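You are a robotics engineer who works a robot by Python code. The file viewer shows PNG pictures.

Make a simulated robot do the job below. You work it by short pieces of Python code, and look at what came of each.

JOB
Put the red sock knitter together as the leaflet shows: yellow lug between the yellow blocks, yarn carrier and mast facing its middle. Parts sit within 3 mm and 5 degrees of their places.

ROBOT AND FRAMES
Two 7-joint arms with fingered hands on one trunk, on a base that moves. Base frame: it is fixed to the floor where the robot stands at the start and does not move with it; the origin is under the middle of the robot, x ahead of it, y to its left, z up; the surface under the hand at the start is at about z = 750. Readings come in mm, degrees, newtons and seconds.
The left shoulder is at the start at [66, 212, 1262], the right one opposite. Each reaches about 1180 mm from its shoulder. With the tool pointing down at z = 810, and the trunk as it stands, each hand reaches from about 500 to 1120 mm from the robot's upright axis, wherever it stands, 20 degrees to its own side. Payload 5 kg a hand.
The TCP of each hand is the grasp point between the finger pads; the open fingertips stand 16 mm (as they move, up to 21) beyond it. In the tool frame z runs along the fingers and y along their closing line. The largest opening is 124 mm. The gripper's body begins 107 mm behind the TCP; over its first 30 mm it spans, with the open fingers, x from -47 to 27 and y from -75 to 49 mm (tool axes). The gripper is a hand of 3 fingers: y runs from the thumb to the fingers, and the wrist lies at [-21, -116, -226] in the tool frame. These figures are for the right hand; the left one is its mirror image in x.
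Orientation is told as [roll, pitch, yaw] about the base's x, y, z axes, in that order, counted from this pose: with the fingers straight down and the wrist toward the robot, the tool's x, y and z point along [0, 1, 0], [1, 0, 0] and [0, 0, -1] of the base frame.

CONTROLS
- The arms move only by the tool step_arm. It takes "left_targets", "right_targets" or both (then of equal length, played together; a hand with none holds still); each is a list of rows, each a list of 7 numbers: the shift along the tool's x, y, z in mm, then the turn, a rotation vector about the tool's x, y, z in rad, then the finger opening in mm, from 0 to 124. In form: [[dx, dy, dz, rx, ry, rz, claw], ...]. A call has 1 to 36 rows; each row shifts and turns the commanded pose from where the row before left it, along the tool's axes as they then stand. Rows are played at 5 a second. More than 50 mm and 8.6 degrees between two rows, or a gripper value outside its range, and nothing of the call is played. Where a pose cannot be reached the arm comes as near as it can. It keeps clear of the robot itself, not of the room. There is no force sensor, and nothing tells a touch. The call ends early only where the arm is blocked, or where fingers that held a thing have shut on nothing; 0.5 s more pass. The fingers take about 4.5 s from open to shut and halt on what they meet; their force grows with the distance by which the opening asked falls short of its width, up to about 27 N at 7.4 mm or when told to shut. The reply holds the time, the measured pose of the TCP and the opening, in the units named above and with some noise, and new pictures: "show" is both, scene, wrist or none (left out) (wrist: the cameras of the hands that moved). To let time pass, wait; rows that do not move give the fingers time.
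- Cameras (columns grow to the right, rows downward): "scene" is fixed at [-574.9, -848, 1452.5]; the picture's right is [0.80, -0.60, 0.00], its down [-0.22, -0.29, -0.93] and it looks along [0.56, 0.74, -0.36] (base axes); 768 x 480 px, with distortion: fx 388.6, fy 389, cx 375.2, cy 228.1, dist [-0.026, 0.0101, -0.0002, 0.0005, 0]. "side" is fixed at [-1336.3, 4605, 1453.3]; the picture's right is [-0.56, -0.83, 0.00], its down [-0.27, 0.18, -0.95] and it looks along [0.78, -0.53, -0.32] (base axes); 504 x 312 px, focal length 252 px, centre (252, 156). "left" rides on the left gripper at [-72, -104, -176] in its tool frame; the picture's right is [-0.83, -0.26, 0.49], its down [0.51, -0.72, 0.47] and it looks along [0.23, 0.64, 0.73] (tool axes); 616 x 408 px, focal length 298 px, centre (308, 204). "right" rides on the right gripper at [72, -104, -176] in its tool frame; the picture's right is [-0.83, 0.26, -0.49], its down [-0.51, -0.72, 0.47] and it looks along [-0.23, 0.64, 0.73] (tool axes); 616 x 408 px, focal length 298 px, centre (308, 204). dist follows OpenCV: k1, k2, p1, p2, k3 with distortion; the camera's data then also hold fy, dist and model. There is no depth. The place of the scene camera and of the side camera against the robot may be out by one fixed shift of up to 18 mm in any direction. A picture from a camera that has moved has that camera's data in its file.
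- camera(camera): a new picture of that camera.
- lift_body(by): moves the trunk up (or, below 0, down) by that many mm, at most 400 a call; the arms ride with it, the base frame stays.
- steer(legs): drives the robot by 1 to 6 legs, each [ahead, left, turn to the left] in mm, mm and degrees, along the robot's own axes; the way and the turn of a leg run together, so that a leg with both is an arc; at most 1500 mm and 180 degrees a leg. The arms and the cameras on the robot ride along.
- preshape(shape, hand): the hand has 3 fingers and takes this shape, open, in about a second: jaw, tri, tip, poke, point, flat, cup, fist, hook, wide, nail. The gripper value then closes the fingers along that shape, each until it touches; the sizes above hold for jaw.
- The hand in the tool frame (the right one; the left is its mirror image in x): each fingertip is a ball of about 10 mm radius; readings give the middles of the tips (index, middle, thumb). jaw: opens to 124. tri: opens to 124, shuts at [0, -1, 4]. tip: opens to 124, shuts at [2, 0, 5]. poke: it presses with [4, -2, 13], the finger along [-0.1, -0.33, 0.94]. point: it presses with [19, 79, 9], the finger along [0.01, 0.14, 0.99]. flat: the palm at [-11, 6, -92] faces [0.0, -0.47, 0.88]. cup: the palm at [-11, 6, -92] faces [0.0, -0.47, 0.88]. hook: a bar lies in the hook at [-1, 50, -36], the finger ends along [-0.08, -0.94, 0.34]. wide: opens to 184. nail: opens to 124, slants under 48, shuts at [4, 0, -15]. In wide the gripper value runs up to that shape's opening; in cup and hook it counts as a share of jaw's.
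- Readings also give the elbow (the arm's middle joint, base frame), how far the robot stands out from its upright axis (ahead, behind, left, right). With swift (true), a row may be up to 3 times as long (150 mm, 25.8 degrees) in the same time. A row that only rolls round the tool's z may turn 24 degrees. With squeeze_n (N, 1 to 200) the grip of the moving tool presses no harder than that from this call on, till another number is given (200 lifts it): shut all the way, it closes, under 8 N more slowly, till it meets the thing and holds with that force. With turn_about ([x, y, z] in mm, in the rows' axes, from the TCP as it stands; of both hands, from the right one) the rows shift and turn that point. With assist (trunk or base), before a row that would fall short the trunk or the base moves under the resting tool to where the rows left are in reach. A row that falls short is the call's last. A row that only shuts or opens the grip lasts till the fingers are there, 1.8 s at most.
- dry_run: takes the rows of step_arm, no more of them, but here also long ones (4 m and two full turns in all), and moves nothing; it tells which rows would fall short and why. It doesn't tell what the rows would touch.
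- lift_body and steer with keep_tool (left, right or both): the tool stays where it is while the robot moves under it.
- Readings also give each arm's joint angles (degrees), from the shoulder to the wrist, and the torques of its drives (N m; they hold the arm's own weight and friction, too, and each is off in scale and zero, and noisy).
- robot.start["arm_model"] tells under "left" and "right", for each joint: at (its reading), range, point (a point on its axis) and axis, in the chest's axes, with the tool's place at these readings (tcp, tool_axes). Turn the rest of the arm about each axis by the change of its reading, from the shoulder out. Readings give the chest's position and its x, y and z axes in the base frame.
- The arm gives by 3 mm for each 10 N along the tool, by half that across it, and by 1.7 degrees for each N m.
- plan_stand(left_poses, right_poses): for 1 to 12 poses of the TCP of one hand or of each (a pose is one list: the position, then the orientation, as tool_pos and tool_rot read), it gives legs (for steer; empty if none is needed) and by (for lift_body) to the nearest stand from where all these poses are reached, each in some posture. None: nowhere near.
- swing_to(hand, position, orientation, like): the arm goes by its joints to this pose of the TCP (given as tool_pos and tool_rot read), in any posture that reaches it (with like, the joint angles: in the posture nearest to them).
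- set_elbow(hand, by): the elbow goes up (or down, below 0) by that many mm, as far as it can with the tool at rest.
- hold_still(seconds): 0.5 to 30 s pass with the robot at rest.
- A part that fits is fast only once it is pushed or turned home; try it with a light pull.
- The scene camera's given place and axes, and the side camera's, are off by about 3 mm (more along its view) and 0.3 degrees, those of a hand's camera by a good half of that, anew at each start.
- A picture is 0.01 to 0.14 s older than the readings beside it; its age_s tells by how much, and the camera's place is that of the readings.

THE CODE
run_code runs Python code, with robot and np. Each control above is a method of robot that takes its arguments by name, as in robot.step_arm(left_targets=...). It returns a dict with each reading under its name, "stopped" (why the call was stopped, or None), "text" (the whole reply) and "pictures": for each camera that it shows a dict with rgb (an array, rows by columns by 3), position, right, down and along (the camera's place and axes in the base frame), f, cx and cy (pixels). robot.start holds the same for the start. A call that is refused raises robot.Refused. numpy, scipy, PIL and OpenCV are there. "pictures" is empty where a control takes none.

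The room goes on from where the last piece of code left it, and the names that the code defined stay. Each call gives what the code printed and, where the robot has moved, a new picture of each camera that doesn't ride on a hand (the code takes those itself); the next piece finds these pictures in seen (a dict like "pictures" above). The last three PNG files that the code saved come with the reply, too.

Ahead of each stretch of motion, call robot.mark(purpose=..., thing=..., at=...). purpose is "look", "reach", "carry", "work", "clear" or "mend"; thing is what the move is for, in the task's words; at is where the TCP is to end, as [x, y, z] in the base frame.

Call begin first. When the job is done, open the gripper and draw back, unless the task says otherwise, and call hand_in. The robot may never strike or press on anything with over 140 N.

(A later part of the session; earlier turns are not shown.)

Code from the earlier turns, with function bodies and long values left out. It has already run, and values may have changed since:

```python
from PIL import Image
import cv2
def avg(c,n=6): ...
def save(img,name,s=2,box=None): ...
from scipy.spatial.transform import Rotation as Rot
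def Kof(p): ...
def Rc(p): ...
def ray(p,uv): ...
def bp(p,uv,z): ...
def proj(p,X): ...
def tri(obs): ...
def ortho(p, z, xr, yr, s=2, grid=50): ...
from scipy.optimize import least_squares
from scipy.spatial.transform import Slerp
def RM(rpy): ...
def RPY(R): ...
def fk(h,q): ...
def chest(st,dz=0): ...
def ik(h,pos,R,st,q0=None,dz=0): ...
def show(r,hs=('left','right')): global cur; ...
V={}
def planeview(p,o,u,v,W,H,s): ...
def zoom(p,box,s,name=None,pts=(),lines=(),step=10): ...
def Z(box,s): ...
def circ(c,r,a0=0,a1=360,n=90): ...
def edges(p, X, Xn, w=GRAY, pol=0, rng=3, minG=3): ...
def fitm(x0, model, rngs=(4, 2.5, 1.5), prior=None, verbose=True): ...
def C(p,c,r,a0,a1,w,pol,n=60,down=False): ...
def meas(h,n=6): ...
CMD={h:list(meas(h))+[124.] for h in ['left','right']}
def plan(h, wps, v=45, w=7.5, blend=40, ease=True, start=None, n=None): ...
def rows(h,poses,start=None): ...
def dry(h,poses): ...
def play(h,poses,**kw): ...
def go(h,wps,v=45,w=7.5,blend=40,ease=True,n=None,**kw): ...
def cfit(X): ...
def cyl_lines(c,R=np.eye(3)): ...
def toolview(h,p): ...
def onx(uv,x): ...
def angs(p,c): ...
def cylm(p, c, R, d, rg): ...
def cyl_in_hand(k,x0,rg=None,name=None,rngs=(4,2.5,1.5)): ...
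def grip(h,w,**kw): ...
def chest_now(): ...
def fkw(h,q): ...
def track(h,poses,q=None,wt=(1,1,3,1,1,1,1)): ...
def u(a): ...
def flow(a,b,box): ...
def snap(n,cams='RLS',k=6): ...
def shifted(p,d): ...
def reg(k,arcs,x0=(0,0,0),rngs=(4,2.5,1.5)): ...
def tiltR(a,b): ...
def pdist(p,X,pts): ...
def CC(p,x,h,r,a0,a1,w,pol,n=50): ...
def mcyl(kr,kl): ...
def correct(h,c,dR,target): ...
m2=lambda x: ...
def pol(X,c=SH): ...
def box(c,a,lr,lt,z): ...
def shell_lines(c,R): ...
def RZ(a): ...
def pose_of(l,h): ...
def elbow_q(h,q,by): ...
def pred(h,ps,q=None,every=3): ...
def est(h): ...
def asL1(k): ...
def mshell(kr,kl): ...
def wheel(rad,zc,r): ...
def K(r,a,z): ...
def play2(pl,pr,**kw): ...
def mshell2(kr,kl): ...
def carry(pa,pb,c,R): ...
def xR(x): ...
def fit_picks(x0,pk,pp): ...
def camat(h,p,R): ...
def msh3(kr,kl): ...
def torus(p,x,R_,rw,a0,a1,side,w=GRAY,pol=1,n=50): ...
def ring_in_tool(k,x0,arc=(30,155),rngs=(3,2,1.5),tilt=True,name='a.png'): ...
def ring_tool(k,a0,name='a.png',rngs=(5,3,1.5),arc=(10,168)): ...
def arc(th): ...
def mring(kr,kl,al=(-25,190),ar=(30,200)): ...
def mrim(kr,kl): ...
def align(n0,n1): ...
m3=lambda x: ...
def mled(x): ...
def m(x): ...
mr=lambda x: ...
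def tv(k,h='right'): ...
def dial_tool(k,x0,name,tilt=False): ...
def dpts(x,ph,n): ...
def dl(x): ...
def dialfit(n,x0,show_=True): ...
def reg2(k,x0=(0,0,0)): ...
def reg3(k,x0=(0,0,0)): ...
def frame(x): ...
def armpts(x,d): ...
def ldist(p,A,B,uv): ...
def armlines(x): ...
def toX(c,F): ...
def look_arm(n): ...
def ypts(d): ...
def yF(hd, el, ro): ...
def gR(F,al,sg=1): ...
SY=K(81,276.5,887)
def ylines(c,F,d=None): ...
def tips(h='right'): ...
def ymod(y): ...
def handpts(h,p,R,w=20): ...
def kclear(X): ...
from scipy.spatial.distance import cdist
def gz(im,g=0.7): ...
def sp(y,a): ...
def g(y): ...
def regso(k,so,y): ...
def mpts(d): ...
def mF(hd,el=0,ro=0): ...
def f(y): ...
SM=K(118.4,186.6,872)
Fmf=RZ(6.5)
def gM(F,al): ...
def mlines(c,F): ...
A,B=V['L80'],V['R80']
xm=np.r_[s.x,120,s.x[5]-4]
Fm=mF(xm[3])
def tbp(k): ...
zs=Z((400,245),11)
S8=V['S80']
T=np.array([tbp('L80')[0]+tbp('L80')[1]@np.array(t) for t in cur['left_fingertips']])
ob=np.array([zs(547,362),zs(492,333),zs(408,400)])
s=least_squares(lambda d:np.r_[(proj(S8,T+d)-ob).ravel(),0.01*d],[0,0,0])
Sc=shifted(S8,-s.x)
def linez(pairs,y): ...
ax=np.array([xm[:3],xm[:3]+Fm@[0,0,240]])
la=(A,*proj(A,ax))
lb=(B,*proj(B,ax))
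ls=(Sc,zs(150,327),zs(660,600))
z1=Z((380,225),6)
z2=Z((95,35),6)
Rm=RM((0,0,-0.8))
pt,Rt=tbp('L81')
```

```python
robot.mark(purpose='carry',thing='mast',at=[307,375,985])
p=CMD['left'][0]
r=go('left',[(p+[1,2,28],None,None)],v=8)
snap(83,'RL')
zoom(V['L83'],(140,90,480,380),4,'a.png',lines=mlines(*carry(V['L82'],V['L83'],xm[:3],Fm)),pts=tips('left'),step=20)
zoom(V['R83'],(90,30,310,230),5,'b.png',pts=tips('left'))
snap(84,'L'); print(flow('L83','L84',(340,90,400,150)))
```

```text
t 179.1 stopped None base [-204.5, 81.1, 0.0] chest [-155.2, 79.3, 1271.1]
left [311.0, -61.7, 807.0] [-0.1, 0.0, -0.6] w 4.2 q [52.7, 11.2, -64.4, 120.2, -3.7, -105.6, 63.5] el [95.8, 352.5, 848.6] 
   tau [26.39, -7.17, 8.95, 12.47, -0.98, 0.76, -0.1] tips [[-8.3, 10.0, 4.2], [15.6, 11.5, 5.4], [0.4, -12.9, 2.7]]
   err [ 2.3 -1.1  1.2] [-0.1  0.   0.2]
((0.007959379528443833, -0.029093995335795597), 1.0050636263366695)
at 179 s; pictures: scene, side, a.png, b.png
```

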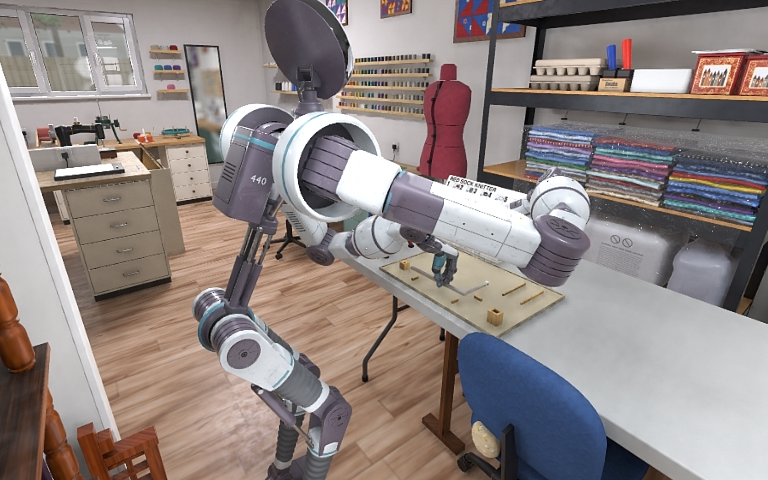

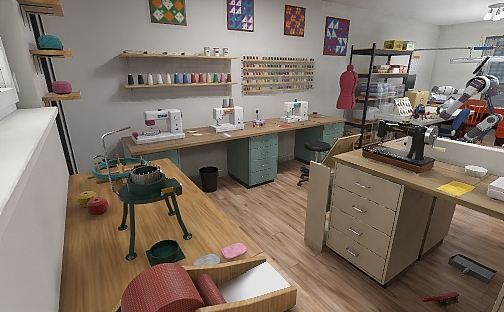

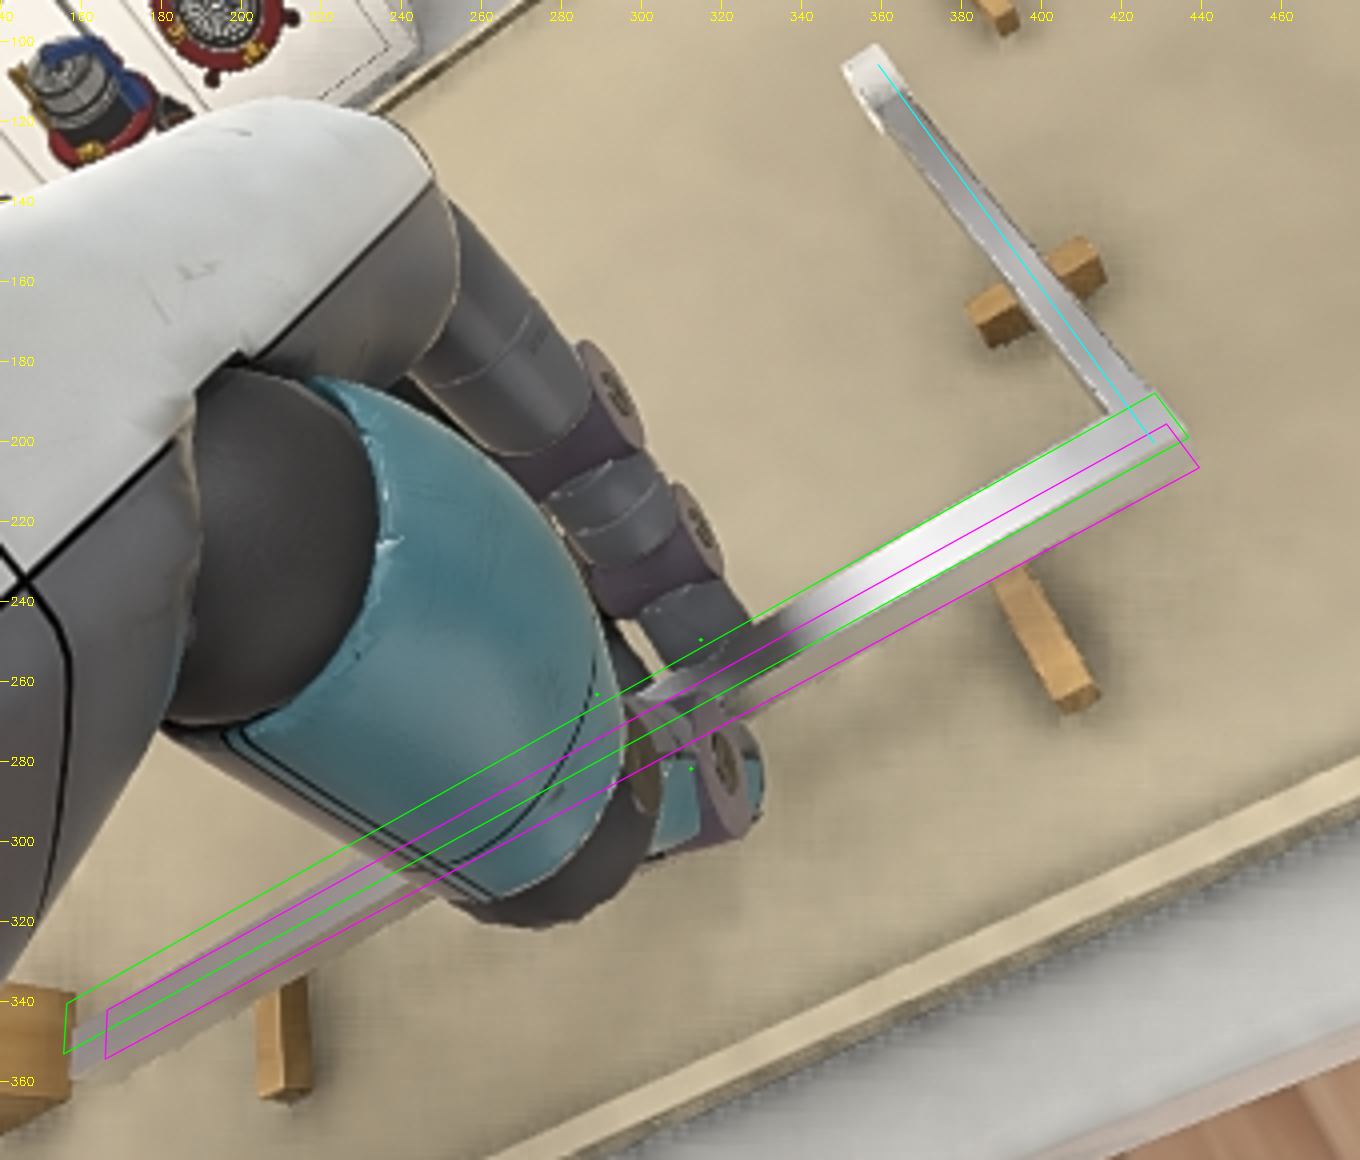

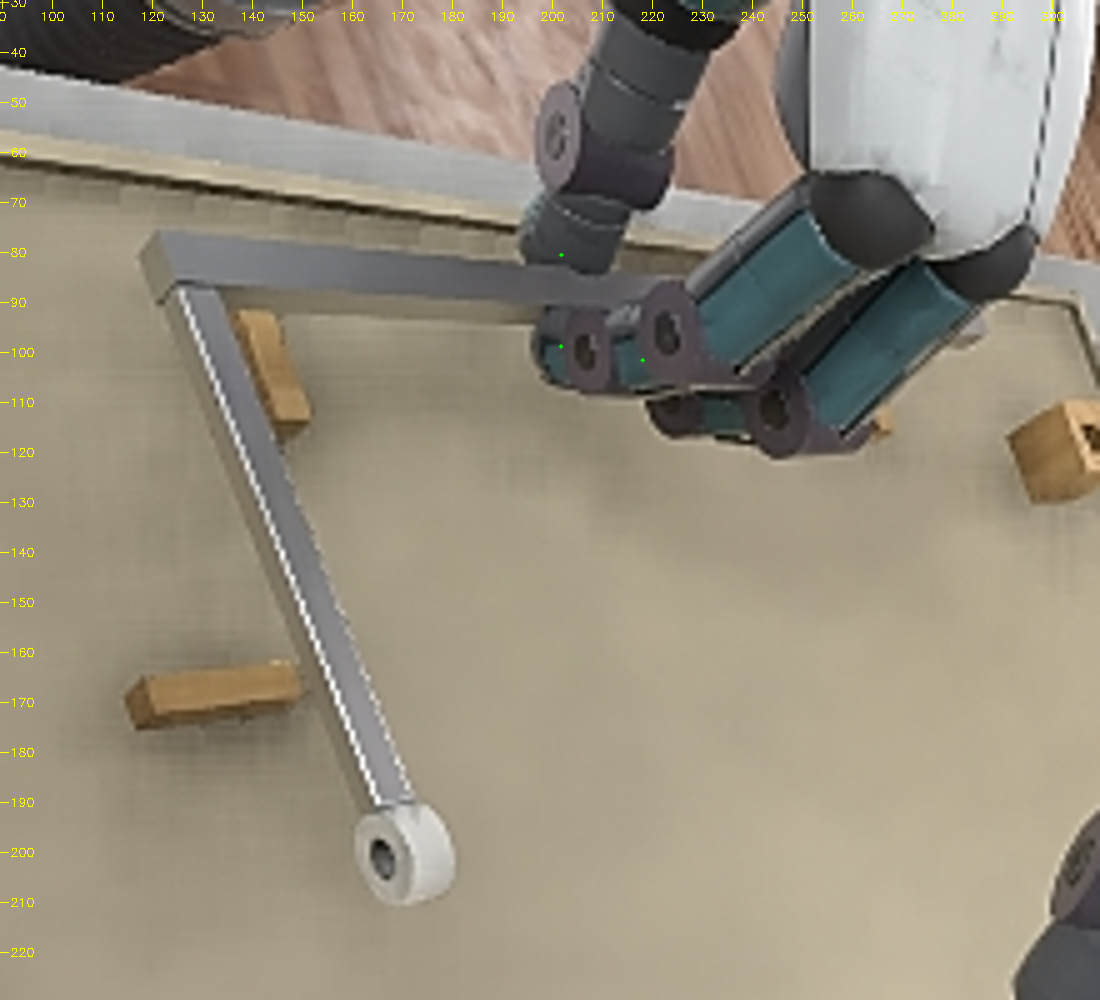

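```python
pt,Rt=tbp('L82'); cM=Rt.T@(xm[:3]+[-4,0,0]-pt); FM=Rt.T@RZ(1.0)@Fm; print(cM,FM.round(3))
Rn=Fmf@FM.T; Pn=SM+[0,0,24]-Rn@cM; print(RPY(Rn),Pn)
sl=Slerp([0,1],Rot.from_matrix([CMD['left'][1],Rn]))
psL=plan('left',[((322,-20,865),sl(0.12).as_matrix(),None),((350,130,985),sl(0.6).as_matrix(),None),((335,290,1050),sl(0.95).as_matrix(),None),(Pn,Rn,None)],v=25,w=5,blend=40)
pred('left',psL,every=2)
print([round(kclear(np.r_[handpts('left',a[0],a[1],10),[a[0]+a[1]@cM]])) for a in psL]); print([(a[0]+a[1]@cM).round().tolist() for a in psL[::2]])
psR=plan('right',[((480,170,930),(-25,0,100),40)],n=len(psL)-5); psR=[tuple(CMD['right'])]*5+psR
pred('right',psR,every=6)
cr=camat('right',psR[-1][0],psR[-1][1]); print(cr['position'],proj(cr,np.array([SM,SM+[0,0,210],SM+[0,0,268],K(0,0,1080),SY,SY+[0,0,65]])).round())
def mastpts(a): return np.array([a[0]+a[1]@(cM+FM@v) for v in np.array([[0,0,0],[0,0,80],[0,0,245],[60,0,241],[128,0,241.]])])
print([round(cdist(np.r_[handpts('left',a[0],a[1],10),mastpts(a)],handpts('right',b[0],b[1],40)).min()) for a,b in zip(psL,psR)])
print(robot.dry_run(left_targets=rows('left',psL),right_targets=rows('right',psR))['text'])
```

```text
[147.17  -2.92   1.71] [[ 0.02 -0.   -1.  ]
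 [ 1.   -0.    0.02]
 [-0.   -1.    0.  ]]
[-90.08  -1.01   6.42] [ 307.39  373.34 1043.2 ]
1 tcp [313. -47. 825.] q [  52.   13.  -62.  124.   -1. -104.   64.] el [ 92. 370. 849.] wr [ 197.  -11. 1048.] margin 11 err 0.0
3 tcp [321. -20. 862.] q [  51.   17.  -55.  129.    4. -101.   64.] el [ 81. 405. 851.] wr [ 203.   45. 1078.] margin 14 err 0.0
5 tcp [328.  12. 891.] q [ 47.  22. -47. 134.  11. -94.  66.] el [ 55. 448. 852.] wr [ 207.  109. 1093.] margin 10 err 0.0
7 tcp [334.  46. 917.] q [ 43.  27. -39. 138.  19. -84.  67.] el [ 21. 492. 857.] wr [ 210.  173. 1099.] margin 6 err 0.0
9 tcp [340.  79. 944.] q [ 38.  32. -30. 139.  28. -74.  68.] el [-15. 531. 865.] wr [ 214.  233. 1101.] margin 5 err 0.0
11 tcp [346. 112. 970.] q [ 33.  36. -21. 139.  37. -64.  68.] el [-52. 563. 877.] wr [ 217.  289. 1099.] margin 5 err 0.0
13 tcp [348. 150. 993.] q [ 26.  40. -12. 138.  48. -54.  66.] el [-93. 593. 892.] wr [ 216.  345. 1090.] margin 6 err 0.0
15 tcp [ 344.  194. 1011.] q [ 19.  44.  -4. 137.  62. -43.  61.] el [-139.  619.  913.] wr [ 209.  400. 1077.] margin 7 err 0.0
17 tcp [ 340.  239. 1029.] q [ 12.  45.   5. 134.  79. -36.  51.] el [-179.  629.  925.] wr [ 203.  451. 1062.] margin 10 err 0.0
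19 tcp [ 335.  283. 1045.] q [  8.  40.  13. 131.  96. -38.  39.] el [-210.  607.  909.] wr [ 196.  496. 1046.] margin 13 err 0.0
21 tcp [ 322.  328. 1047.] q [  5.  36.  20. 128. 106. -43.  32.] el [-236.  585.  896.] wr [ 183.  540. 1033.] margin 16 err 0.0
23 tcp [ 310.  366. 1044.] q [  3.  34.  25. 126. 113. -48.  27.] el [-253.  572.  891.] wr [ 170.  577. 1022.] margin 18 err 0.0
24 tcp [ 307.  373. 1043.] q [  3.  34.  26. 125. 114. -48.  26.] el [-256.  570.  890.] wr [ 168.  584. 1020.] margin 19 err 0.0
[214, 205, 192, 179, 166, 153, 141, 130, 120, 111, 102, 95, 88, 79, 72, 65, 57, 52, 49, 50, 48, 36, 25, 24, 23]
[[309.0, 91.0, 808.0], [316.0, 112.0, 824.0], [322.0, 137.0, 837.0], [328.0, 162.0, 841.0], [334.0, 182.0, 846.0], [340.0, 200.0, 854.0], [345.0, 216.0, 863.0], [343.0, 239.0, 871.0], [339.0, 263.0, 880.0], [336.0, 285.0, 893.0], [329.0, 314.0, 901.0], [315.0, 352.0, 898.0], [307.0, 371.0, 896.0]]
5 tcp [ 519. -144.  930.] q [  85.   52.  -60.   91.  110.  -79. -100.] el [ 151. -487. 1118.] wr [ 538. -272. 1149.] margin 36 err 0.0
11 tcp [507. -43. 930.] q [ 85.  48. -63.  99. 102. -68. -83.] el [ 170. -465. 1104.] wr [ 502. -174. 1148.] margin 45 err 0.0
17 tcp [493.  63. 930.] q [ 86.  41. -66. 105.  87. -60. -61.] el [ 204. -422. 1089.] wr [ 463.  -68. 1146.] margin 39 err 0.0
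23 tcp [481. 164. 930.] q [ 86.  32. -69. 108.  70. -58. -40.] el [ 240. -358. 1071.] wr [ 427.   37. 1144.] margin 36 err 0.0
24 tcp [480. 170. 930.] q [ 86.  32. -69. 108.  69. -58. -39.] el [ 242. -354. 1069.] wr [ 425.   43. 1143.] margin 36 err 0.0
[ 360.55   43.33 1059.08] [[ 253.   22.]
 [ 466. -151.]
 [ 578. -242.]
 [ 501.   23.]
 [ 300.  146.]
 [ 354.  123.]]
[106, 90, 64, 45, 44, 54, 55, 47, 44, 45, 46, 56, 63, 75, 86, 99, 113, 128, 142, 150, 155, 159, 163, 166, 168]
every row is in reach
left fingertips at the last pose, as now bent (base frame): [[319.0, 369.0, 1052.0], [319.0, 369.0, 1029.0], [295.0, 368.0, 1044.0]]
right fingertips at the last pose, as now bent (base frame): [[465.0, 199.0, 922.0], [487.0, 202.0, 932.0], [486.0, 142.0, 929.0]]
at 179 s; pictures: scene, side
```

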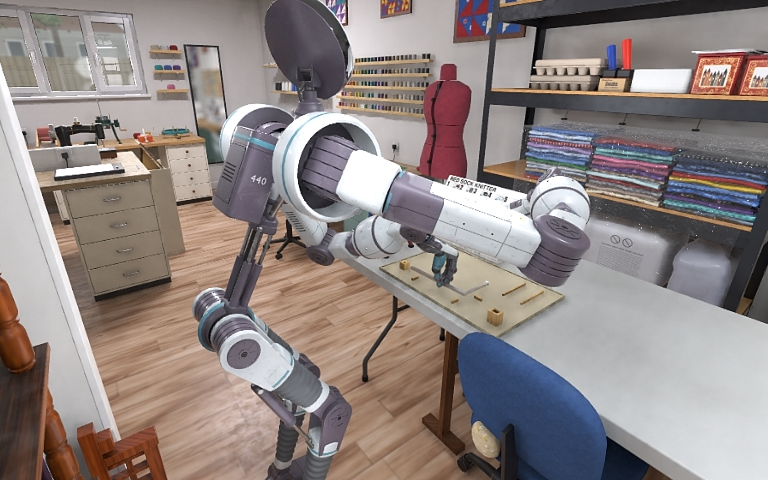

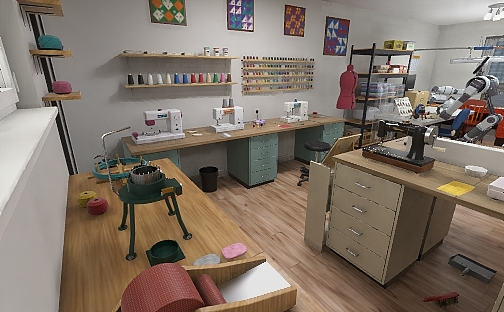

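```python
poly=np.array([(372,130),(400,116),(470,140),(560,158),(616,170),(616,408),(500,350),(445,275),(350,335),(280,320),(280,290),(295,220),(325,160)],np.float32)
Q=np.array([SM+[0,0,z] for z in (-35,0,30,80,130,180,230,265)]+[K(0,0,1080)])
res=[]
for ro in range(-70,1,10):
  for pi_ in range(-40,21,10):
    for ya in range(80,181,10):
      for tp in ((500,170,930),(500,170,980),(540,190,960),(450,130,950)):
        R=RM((ro,pi_,ya)); cr=camat('right',tp,R); uv=proj(cr,Q)
        m=min(min(-cv2.pointPolygonTest(poly,tuple(map(float,a)),True),a[0],616-a[0],a[1],408-a[1]) for a in uv)
        if m>8: res.append((round(np.degrees(Rot.from_matrix(R@CMD['right'][1].T).magnitude())),ro,pi_,ya,tp,round(m),cr['position'].round().tolist(),uv[[1,7]].round().tolist(),proj(cr,SY+[0,0,50]).round().tolist()))
res.sort(key=lambda a:a[0])
for a in res[:25]: print(a)
```

```text
(21, -20, -20, 130, (500, 170, 930), 9, [496.0, -24.0, 1027.0], [[269.0, 137.0], [434.0, 9.0]], [331.0, 186.0])
(28, 0, -20, 120, (450, 130, 950), 15, [467.0, -43.0, 1080.0], [[294.0, 175.0], [409.0, 15.0]], [362.0, 211.0])
(30, -20, -30, 130, (540, 190, 960), 10, [545.0, -15.0, 1030.0], [[210.0, 149.0], [352.0, 22.0]], [270.0, 185.0])
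(32, -30, -30, 120, (500, 170, 980), 8, [444.0, -34.0, 1029.0], [[180.0, 135.0], [349.0, 25.0]], [256.0, 196.0])
(32, -30, -30, 130, (540, 190, 960), 11, [520.0, -20.0, 1009.0], [[195.0, 126.0], [360.0, 19.0]], [261.0, 174.0])
(32, -10, -30, 130, (540, 190, 960), 9, [572.0, -6.0, 1047.0], [[226.0, 168.0], [345.0, 27.0]], [279.0, 194.0])
(33, 0, -20, 140, (540, 190, 960), 14, [615.0, 33.0, 1090.0], [[288.0, 173.0], [396.0, 19.0]], [321.0, 196.0])
(36, -40, -30, 130, (540, 190, 960), 14, [497.0, -21.0, 985.0], [[183.0, 100.0], [368.0, 17.0]], [254.0, 162.0])
(37, -40, -30, 120, (500, 170, 980), 13, [421.0, -30.0, 1005.0], [[165.0, 107.0], [358.0, 21.0]], [246.0, 184.0])
(37, 0, -30, 110, (500, 170, 980), 18, [493.0, -22.0, 1080.0], [[205.0, 186.0], [300.0, 18.0]], [275.0, 214.0])
(37, 0, -30, 130, (540, 190, 960), 9, [599.0, 7.0, 1060.0], [[244.0, 185.0], [339.0, 33.0]], [290.0, 202.0])
(40, -20, -40, 120, (500, 170, 930), 11, [474.0, -41.0, 971.0], [[196.0, 161.0], [335.0, 30.0]], [282.0, 195.0])
(40, -20, -40, 120, (540, 190, 960), 15, [514.0, -21.0, 1001.0], [[155.0, 152.0], [298.0, 15.0]], [236.0, 187.0])
(40, -20, -40, 130, (540, 190, 960), 11, [551.0, -23.0, 1001.0], [[185.0, 174.0], [317.0, 49.0]], [253.0, 201.0])
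(41, -30, -40, 130, (540, 190, 960), 18, [524.0, -25.0, 982.0], [[165.0, 149.0], [320.0, 40.0]], [242.0, 189.0])
(41, -10, -40, 120, (540, 190, 960), 30, [544.0, -19.0, 1016.0], [[176.0, 178.0], [292.0, 30.0]], [247.0, 200.0])
(42, -50, -30, 130, (540, 190, 960), 16, [478.0, -18.0, 958.0], [[173.0, 70.0], [376.0, 16.0]], [250.0, 149.0])
(42, -30, -40, 120, (500, 170, 930), 15, [447.0, -39.0, 952.0], [[180.0, 137.0], [342.0, 23.0]], [273.0, 186.0])
(42, -30, -40, 120, (500, 170, 980), 14, [447.0, -39.0, 1002.0], [[149.0, 159.0], [311.0, 45.0]], [238.0, 212.0])
(43, -50, -30, 120, (500, 170, 930), 9, [403.0, -24.0, 928.0], [[195.0, 64.0], [405.0, 9.0]], [282.0, 158.0])
(43, -50, -30, 120, (500, 170, 980), 18, [403.0, -24.0, 978.0], [[153.0, 75.0], [367.0, 19.0]], [237.0, 171.0])
(43, -20, -40, 110, (500, 170, 980), 23, [438.0, -34.0, 1021.0], [[141.0, 165.0], [289.0, 23.0]], [235.0, 210.0])
(43, -10, -40, 110, (500, 170, 980), 24, [467.0, -37.0, 1036.0], [[164.0, 191.0], [284.0, 39.0]], [249.0, 222.0])
(44, -40, -40, 130, (540, 190, 960), 25, [499.0, -23.0, 961.0], [[147.0, 120.0], [325.0, 30.0]], [232.0, 175.0])
(44, 0, -40, 120, (540, 190, 960), 26, [574.0, -13.0, 1028.0], [[198.0, 200.0], [289.0, 45.0]], [259.0, 211.0])
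at 179 s; pictures: none, as the robot has not moved
```

```python
psR=plan('right',[((525,195,940),(-20,-32,130),40)],n=len(psL)-9); psR=[tuple(CMD['right'])]*9+psR
pred('right',psR,every=5)
cr=camat('right',psR[-1][0],psR[-1][1]); print(cr['position'],proj(cr,Q).round().tolist())
dd=[round(cdist(np.r_[handpts('left',a[0],a[1],10),mastpts(a)],handpts('right',b[0],b[1],40)).min()) for a,b in zip(psL,psR)]; print(dd)
H=handpts('right',psR[-1][0],psR[-1][1],40); lf=((H[:,0]-677)*261-(H[:,2]-753)*146).max()/299; print(kclear(H),'leaflet',-lf)
t=robot.dry_run(left_targets=rows('left',psL),right_targets=rows('right',psR))['text']; print(t)
if min(dd)>40 and t.startswith('every') and kclear(H)>40 and lf<-40:
    r=play2(psL,psR)
    snap(85,'RLS')
    save(V['R85']['rgb'],'a.png',2); save(V['L85']['rgb'],'b.png',2)
```

```text
4 tcp [ 520. -150.  930.] q [  85.   52.  -60.   90.  110.  -80. -101.] el [ 151. -488. 1119.] wr [ 540. -278. 1149.] margin 35 err 0.0
9 tcp [ 520. -142.  930.] q [  85.   51.  -60.   90.  111.  -80. -100.] el [ 154. -485. 1117.] wr [ 542. -272. 1148.] margin 35 err 0.0
14 tcp [522. -27. 934.] q [ 85.  41. -60.  86. 116. -78. -97.] el [ 200. -426. 1088.] wr [ 571. -186. 1126.] margin 37 err 0.0
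19 tcp [524.  96. 937.] q [ 84.  30. -60.  79. 121. -77. -95.] el [ 241. -346. 1058.] wr [ 599.  -89. 1094.] margin 38 err 0.0
24 tcp [525. 195. 940.] q [ 84.  20. -59.  71. 125. -76. -96.] el [ 264. -270. 1038.] wr [ 619.   -6. 1065.] margin 39 err 0.0
[ 531.7   -11.89 1004.26] [[201.0, 167.0], [218.0, 152.0], [233.0, 139.0], [258.0, 116.0], [285.0, 92.0], [313.0, 67.0], [342.0, 41.0], [363.0, 22.0], [384.0, 120.0]]
[106, 90, 64, 45, 44, 59, 71, 78, 92, 105, 115, 118, 124, 134, 145, 157, 169, 182, 194, 205, 210, 213, 215, 216, 217]
97.88410378987483 leaflet 116.8933315083365
every row is in reach
left fingertips at the last pose, as now bent (base frame): [[319.0, 369.0, 1052.0], [319.0, 369.0, 1029.0], [295.0, 368.0, 1044.0]]
right fingertips at the last pose, as now bent (base frame): [[498.0, 213.0, 951.0], [518.0, 224.0, 957.0], [540.0, 179.0, 924.0]]
t 184.7 stopped None base [-204.5, 81.1, 0.0] chest [-158.0, 79.3, 1272.1]
left [307.9, 373.7, 1044.4] [-90.2, -1.1, 6.7] w 4.2 q [0.2, 38.2, 24.5, 125.2, 118.3, -43.5, 23.2] el [-264.1, 598.5, 917.7] 
   tau [6.63, 23.05, 11.0, 11.65, 1.24, 1.09, -0.19] tips [[-7.4, 11.9, 5.2], [15.6, 11.5, 5.4], [0.4, -12.9, 2.7]]
right [526.7, 196.1, 941.3] [-19.8, -31.8, 129.6] w 40.1 q [83.9, 20.1, -59.3, 70.3, 125.2, -75.7, -96.2] el [263.8, -266.2, 1038.9] 
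   tau [40.45, 3.31, 15.5, 9.48, 2.26, 1.06, 0.43] tips [[12.2, 29.9, 4.6], [-11.8, 29.3, 4.6], [0.2, -29.9, 2.9]]
   err left [0.51 0.36 1.2 ] [-0.11 -0.1   0.28]
   err right [1.7 1.1 1.3] [-0.26  0.   -0.29]
at 185 s; pictures: scene, side, a.png, b.png
```

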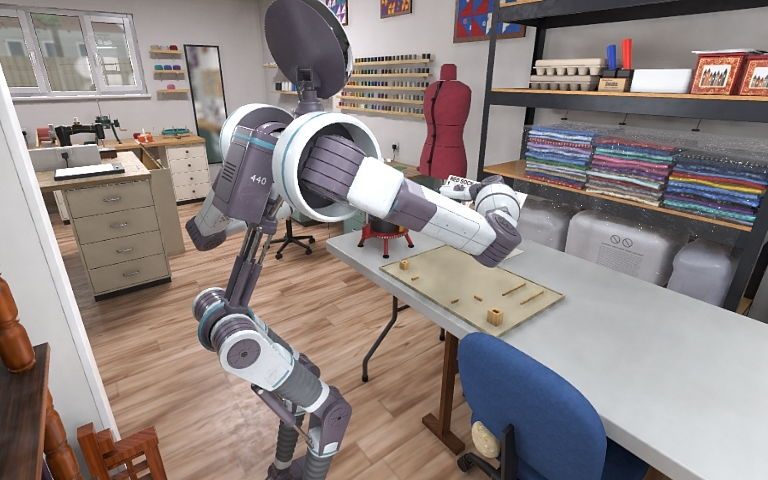

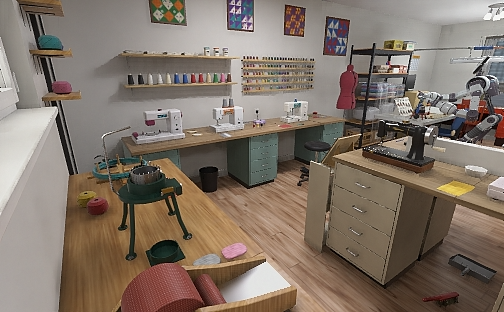

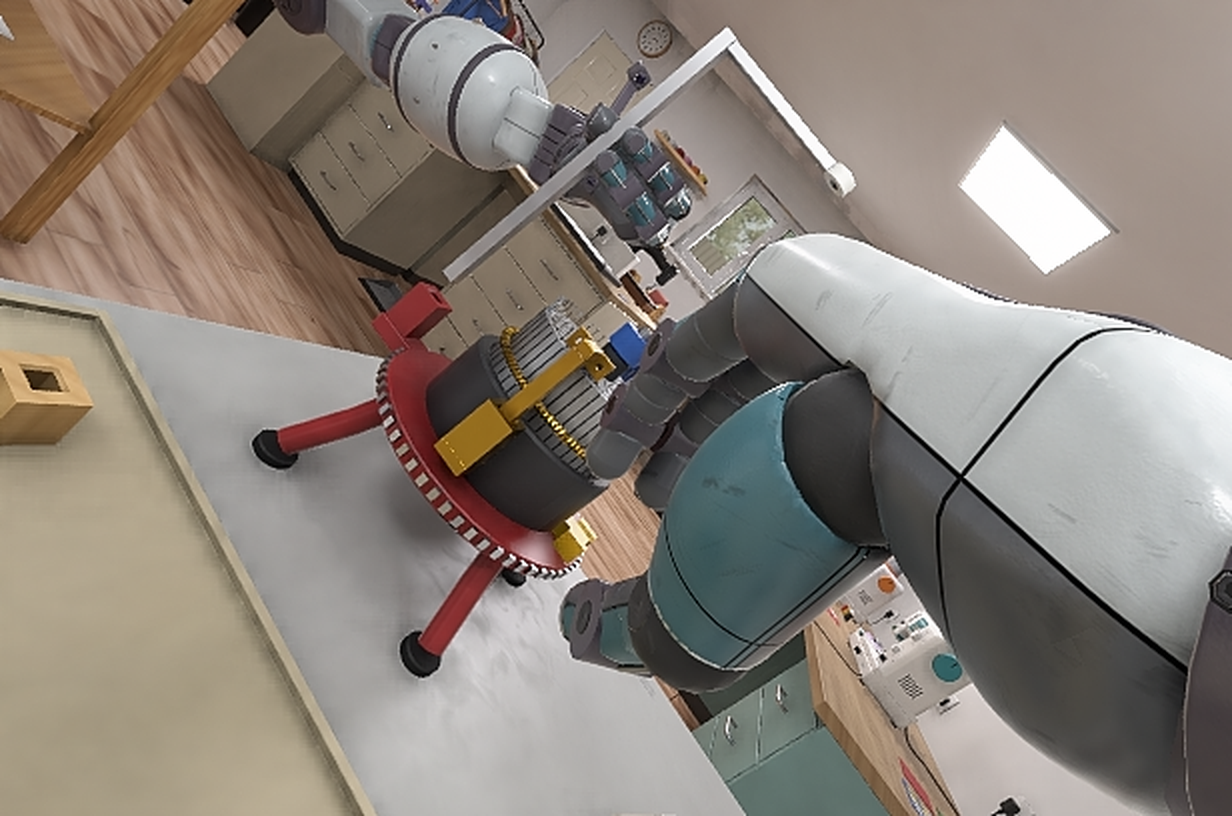

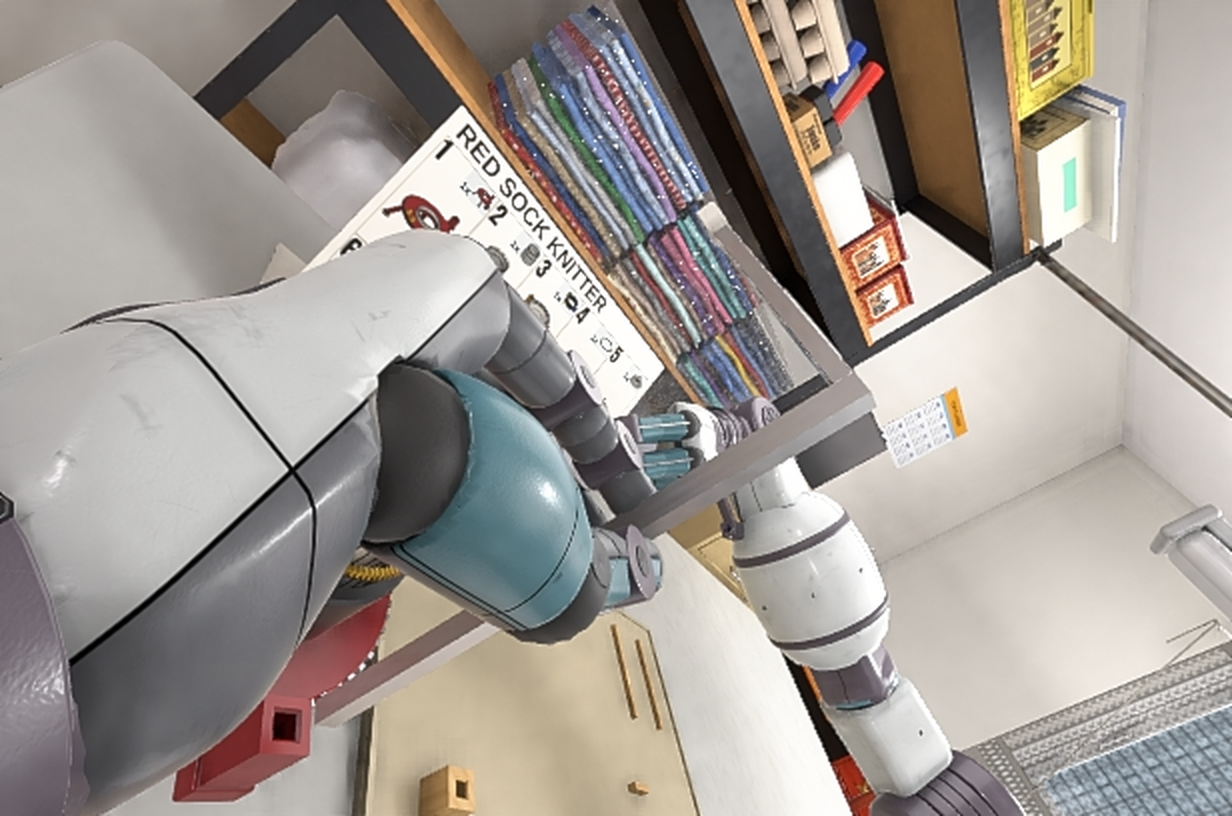

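```python
a=zoom(V['L85'],(85,325,205,408),10); b=zoom(V['R85'],(180,115,250,184),12)
Image.fromarray(gz(np.hstack([a[:828],b]),0.85)).save('a.png')
a=zoom(V['L85'],(335,90,450,220),7); b=zoom(V['R85'],(335,5,440,106),9)
Image.fromarray(np.hstack([a[:909],b])).save('b.png')
```

```text
at 185 s; pictures: b.png
```

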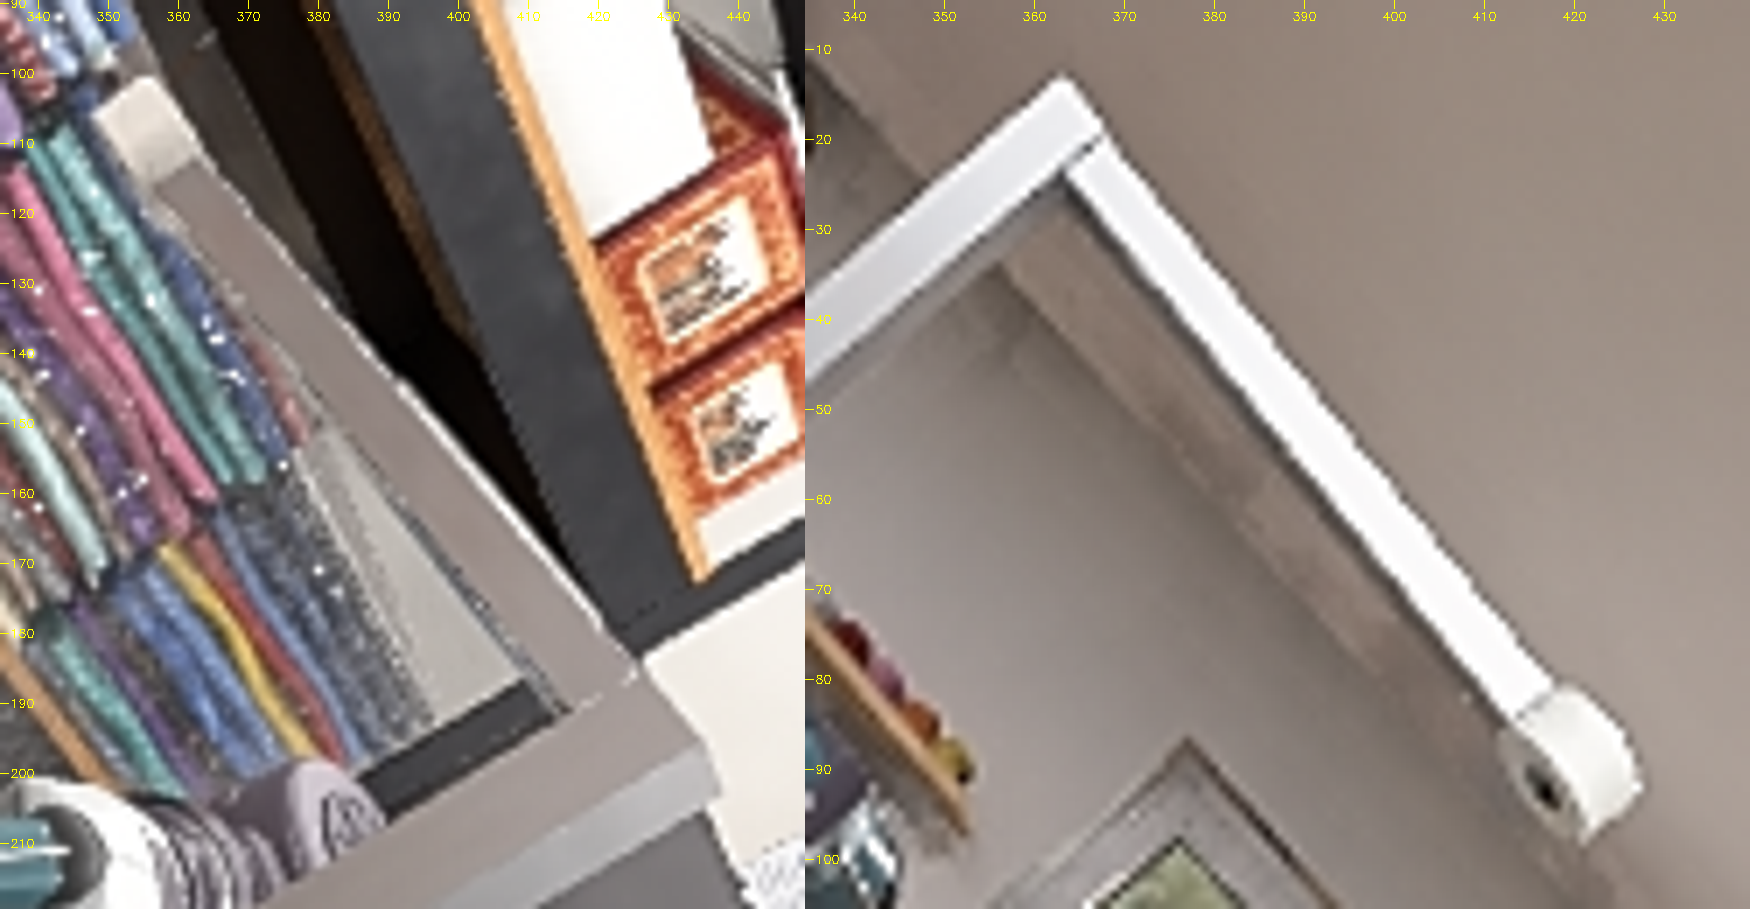

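```python
Image.fromarray(gz(zoom(V['L85'],(85,325,205,408),11),0.85)).save('a.png'); Image.fromarray(gz(zoom(V['R85'],(180,115,250,184),14),0.85)).save('c.png')
```

```text
at 185 s; pictures: a.png, c.png
```

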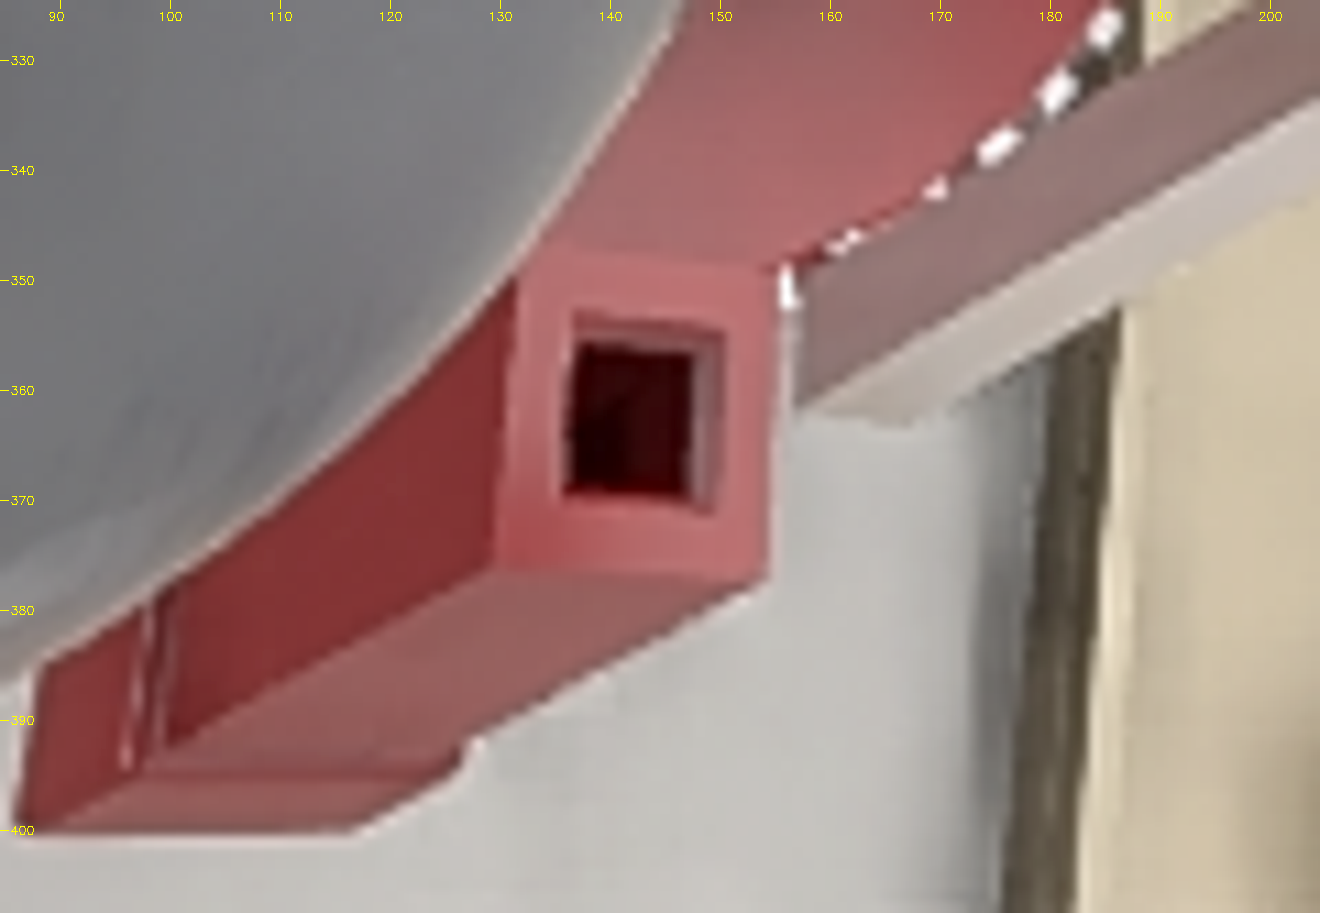

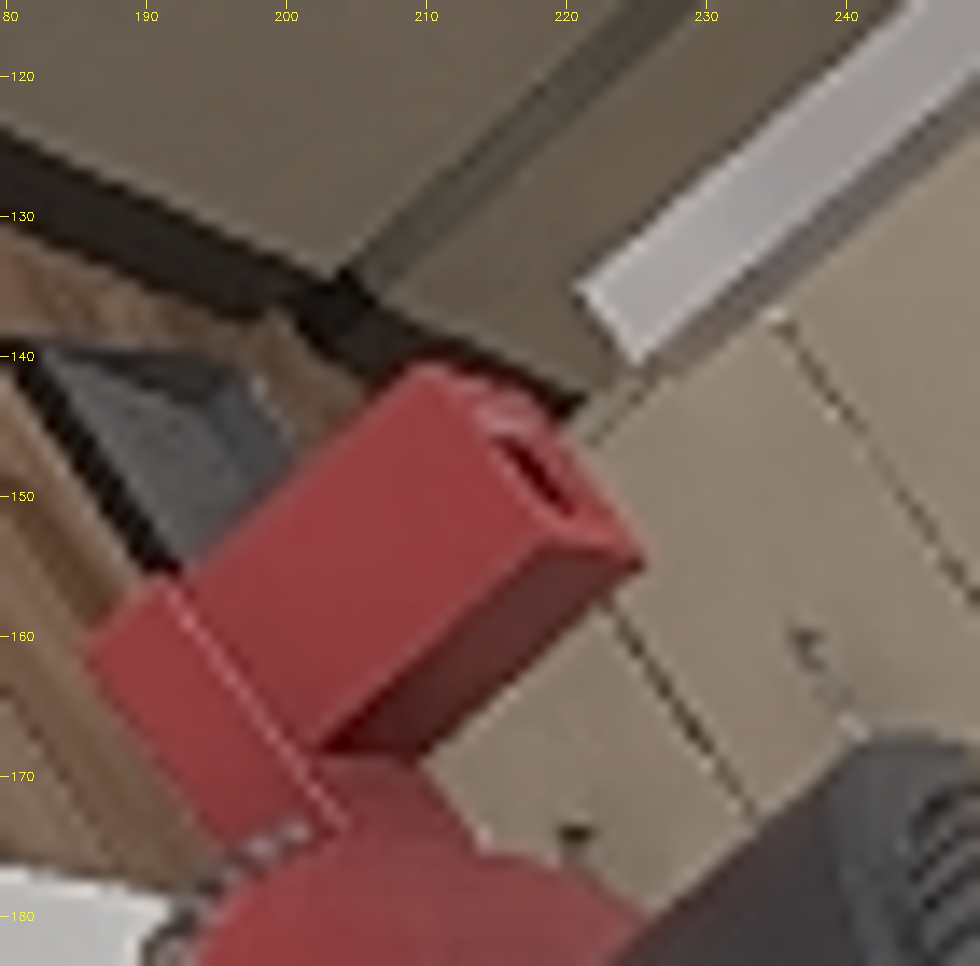

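```python
zl=Z((85,325),11); zr=Z((180,115),14); zl2=Z((335,90),7); zr2=Z((335,5),9); pr_,pl_=V['R85'],V['L85']
soL=[((-1,1,0),zl(494,568)),((-1,-1,0),zl(768,582)),((1,-1,0),zl(778,272)),((1,1,0),zl(520,242)),((-1,1,1),zl(160,755))]
soR=[((-1,-1,0),zr(416,362)),((1,-1,0),zr(556,545)),((1,1,0),zr(648,563)),((-1,1,0),zr(510,385)),((1,-1,1),zr(312,750)),((1,1,1),zr(415,762)),((-1,-1,1),zr(180,575))]
s=least_squares(g,np.r_[SM,6.5,22.5,35,0,0,0]); print(s.x,np.std(s.fun)); ms=s.x
V['R85r']=shifted(pr_,-ms[6:9]); V['L85r']=shifted(pl_,ms[6:9]); pr_,pl_=V['R85r'],V['L85r']
obsL=[('fmp',zl(797,414)),('fpp',zl(806,272)),('fmm',zl(905,427)),('tmp',zl2(700,738)),('tpp',zl2(638,665)),('tmm',zl2(722,797)),('eye',zl2(150,135))]
lobsL=[('fmp','tmp',zl(1318,96)),('fpp','tpp',zl(1245,2))]
obs=[(pl_,)+a for a in obsL]+[(pr_,'fmm',zr(578,290)),(pr_,'fpm',zr(637,368)),(pr_,'fpp',zr(680,377)),(pr_,'tmm',zr2(257,73)),(pr_,'tpm',zr2(301,130)),(pr_,'eye',zr2(767,762))]
lobs=[(pl_,)+a for a in lobsL]+[(pr_,'fmm','tmm',zr(910,0)),(pr_,'fpm','tpm',zr(978,68))]
def fm(y):
    F=frame(y); P={k:y[:3]+F@np.array(v) for k,v in mpts([10,y[6],y[7],y[6]-4]).items()}
    return np.r_[np.concatenate([(proj(p,P[k])-uv)*(1 if k[0]=='f' else 0.4) for p,k,uv in obs]),[ldist(p,P[a],P[b],uv) for p,a,b,uv in lobs]]
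s=least_squares(fm,np.r_[SM+[0,0,20],0,0,6.5,245,119]); print(s.x,s.fun.round(1)); mc=s.x; print('rel',mc[:3]-ms[:3])
```

```text
[304.8  370.92 876.23   8.    22.83  34.51  -0.92  -0.5   -0.45] 0.32299059874906605
[303.46 366.64 893.79  -0.42   1.3    6.07 247.18 118.14] [-0.2 -0.3 -0.5  0.   0.4 -0.3  0.1 -0.   0.2  0.   0.  -0.4 -0.2  0.3
 -0.1 -0.3 -0.4 -0.4 -0.2  0.2 -0.2 -0.1 -0.2 -0.3 -0.3  0.3 -0.1  0.2
  0.1  0.1]
rel [-1.34 -4.29 17.56]
at 185 s; pictures: none, as the robot has not moved
```

```python
dR=RZ(6.9)@frame(mc).T
p,R,w=correct('left',mc[:3],dR,ms[:3]+[0,0,5]); print(p-CMD['left'][0],RPY(R))
r=go('left',[(p,R,None)],n=4)
snap(86,'RL')
Image.fromarray(gz(zoom(V['L86'],(95,325,215,408),11),0.85)).save('a.png'); Image.fromarray(gz(zoom(V['R86'],(180,115,250,184),14),0.85)).save('c.png')
a=zoom(V['L86'],(335,90,450,220),7); b=zoom(V['R86'],(335,5,440,106),9)
Image.fromarray(np.hstack([a[:909],b])).save('b.png')
```

```text
[ -2.14   3.2  -12.46] [-89.81  -2.36   7.23]
t 185.8 stopped None base [-204.5, 81.1, 0.0] chest [-158.0, 79.5, 1272.1]
left [305.5, 376.0, 1030.0] [-89.8, -2.0, 7.4] w 3.2 q [-0.1, 36.4, 24.5, 124.4, 118.1, -44.0, 20.6] el [-269.4, 587.3, 907.7] 
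   tau [6.35, 21.41, 10.36, 12.73, 1.61, 0.76, -0.2] tips [[-7.4, 11.9, 5.2], [15.9, 11.1, 5.5], [0.4, -12.9, 2.7]]
   err [ 0.25 -0.53 -0.74] [-0.04  0.35  0.17]
at 186 s; pictures: scene, side, a.png, c.png, b.png
```

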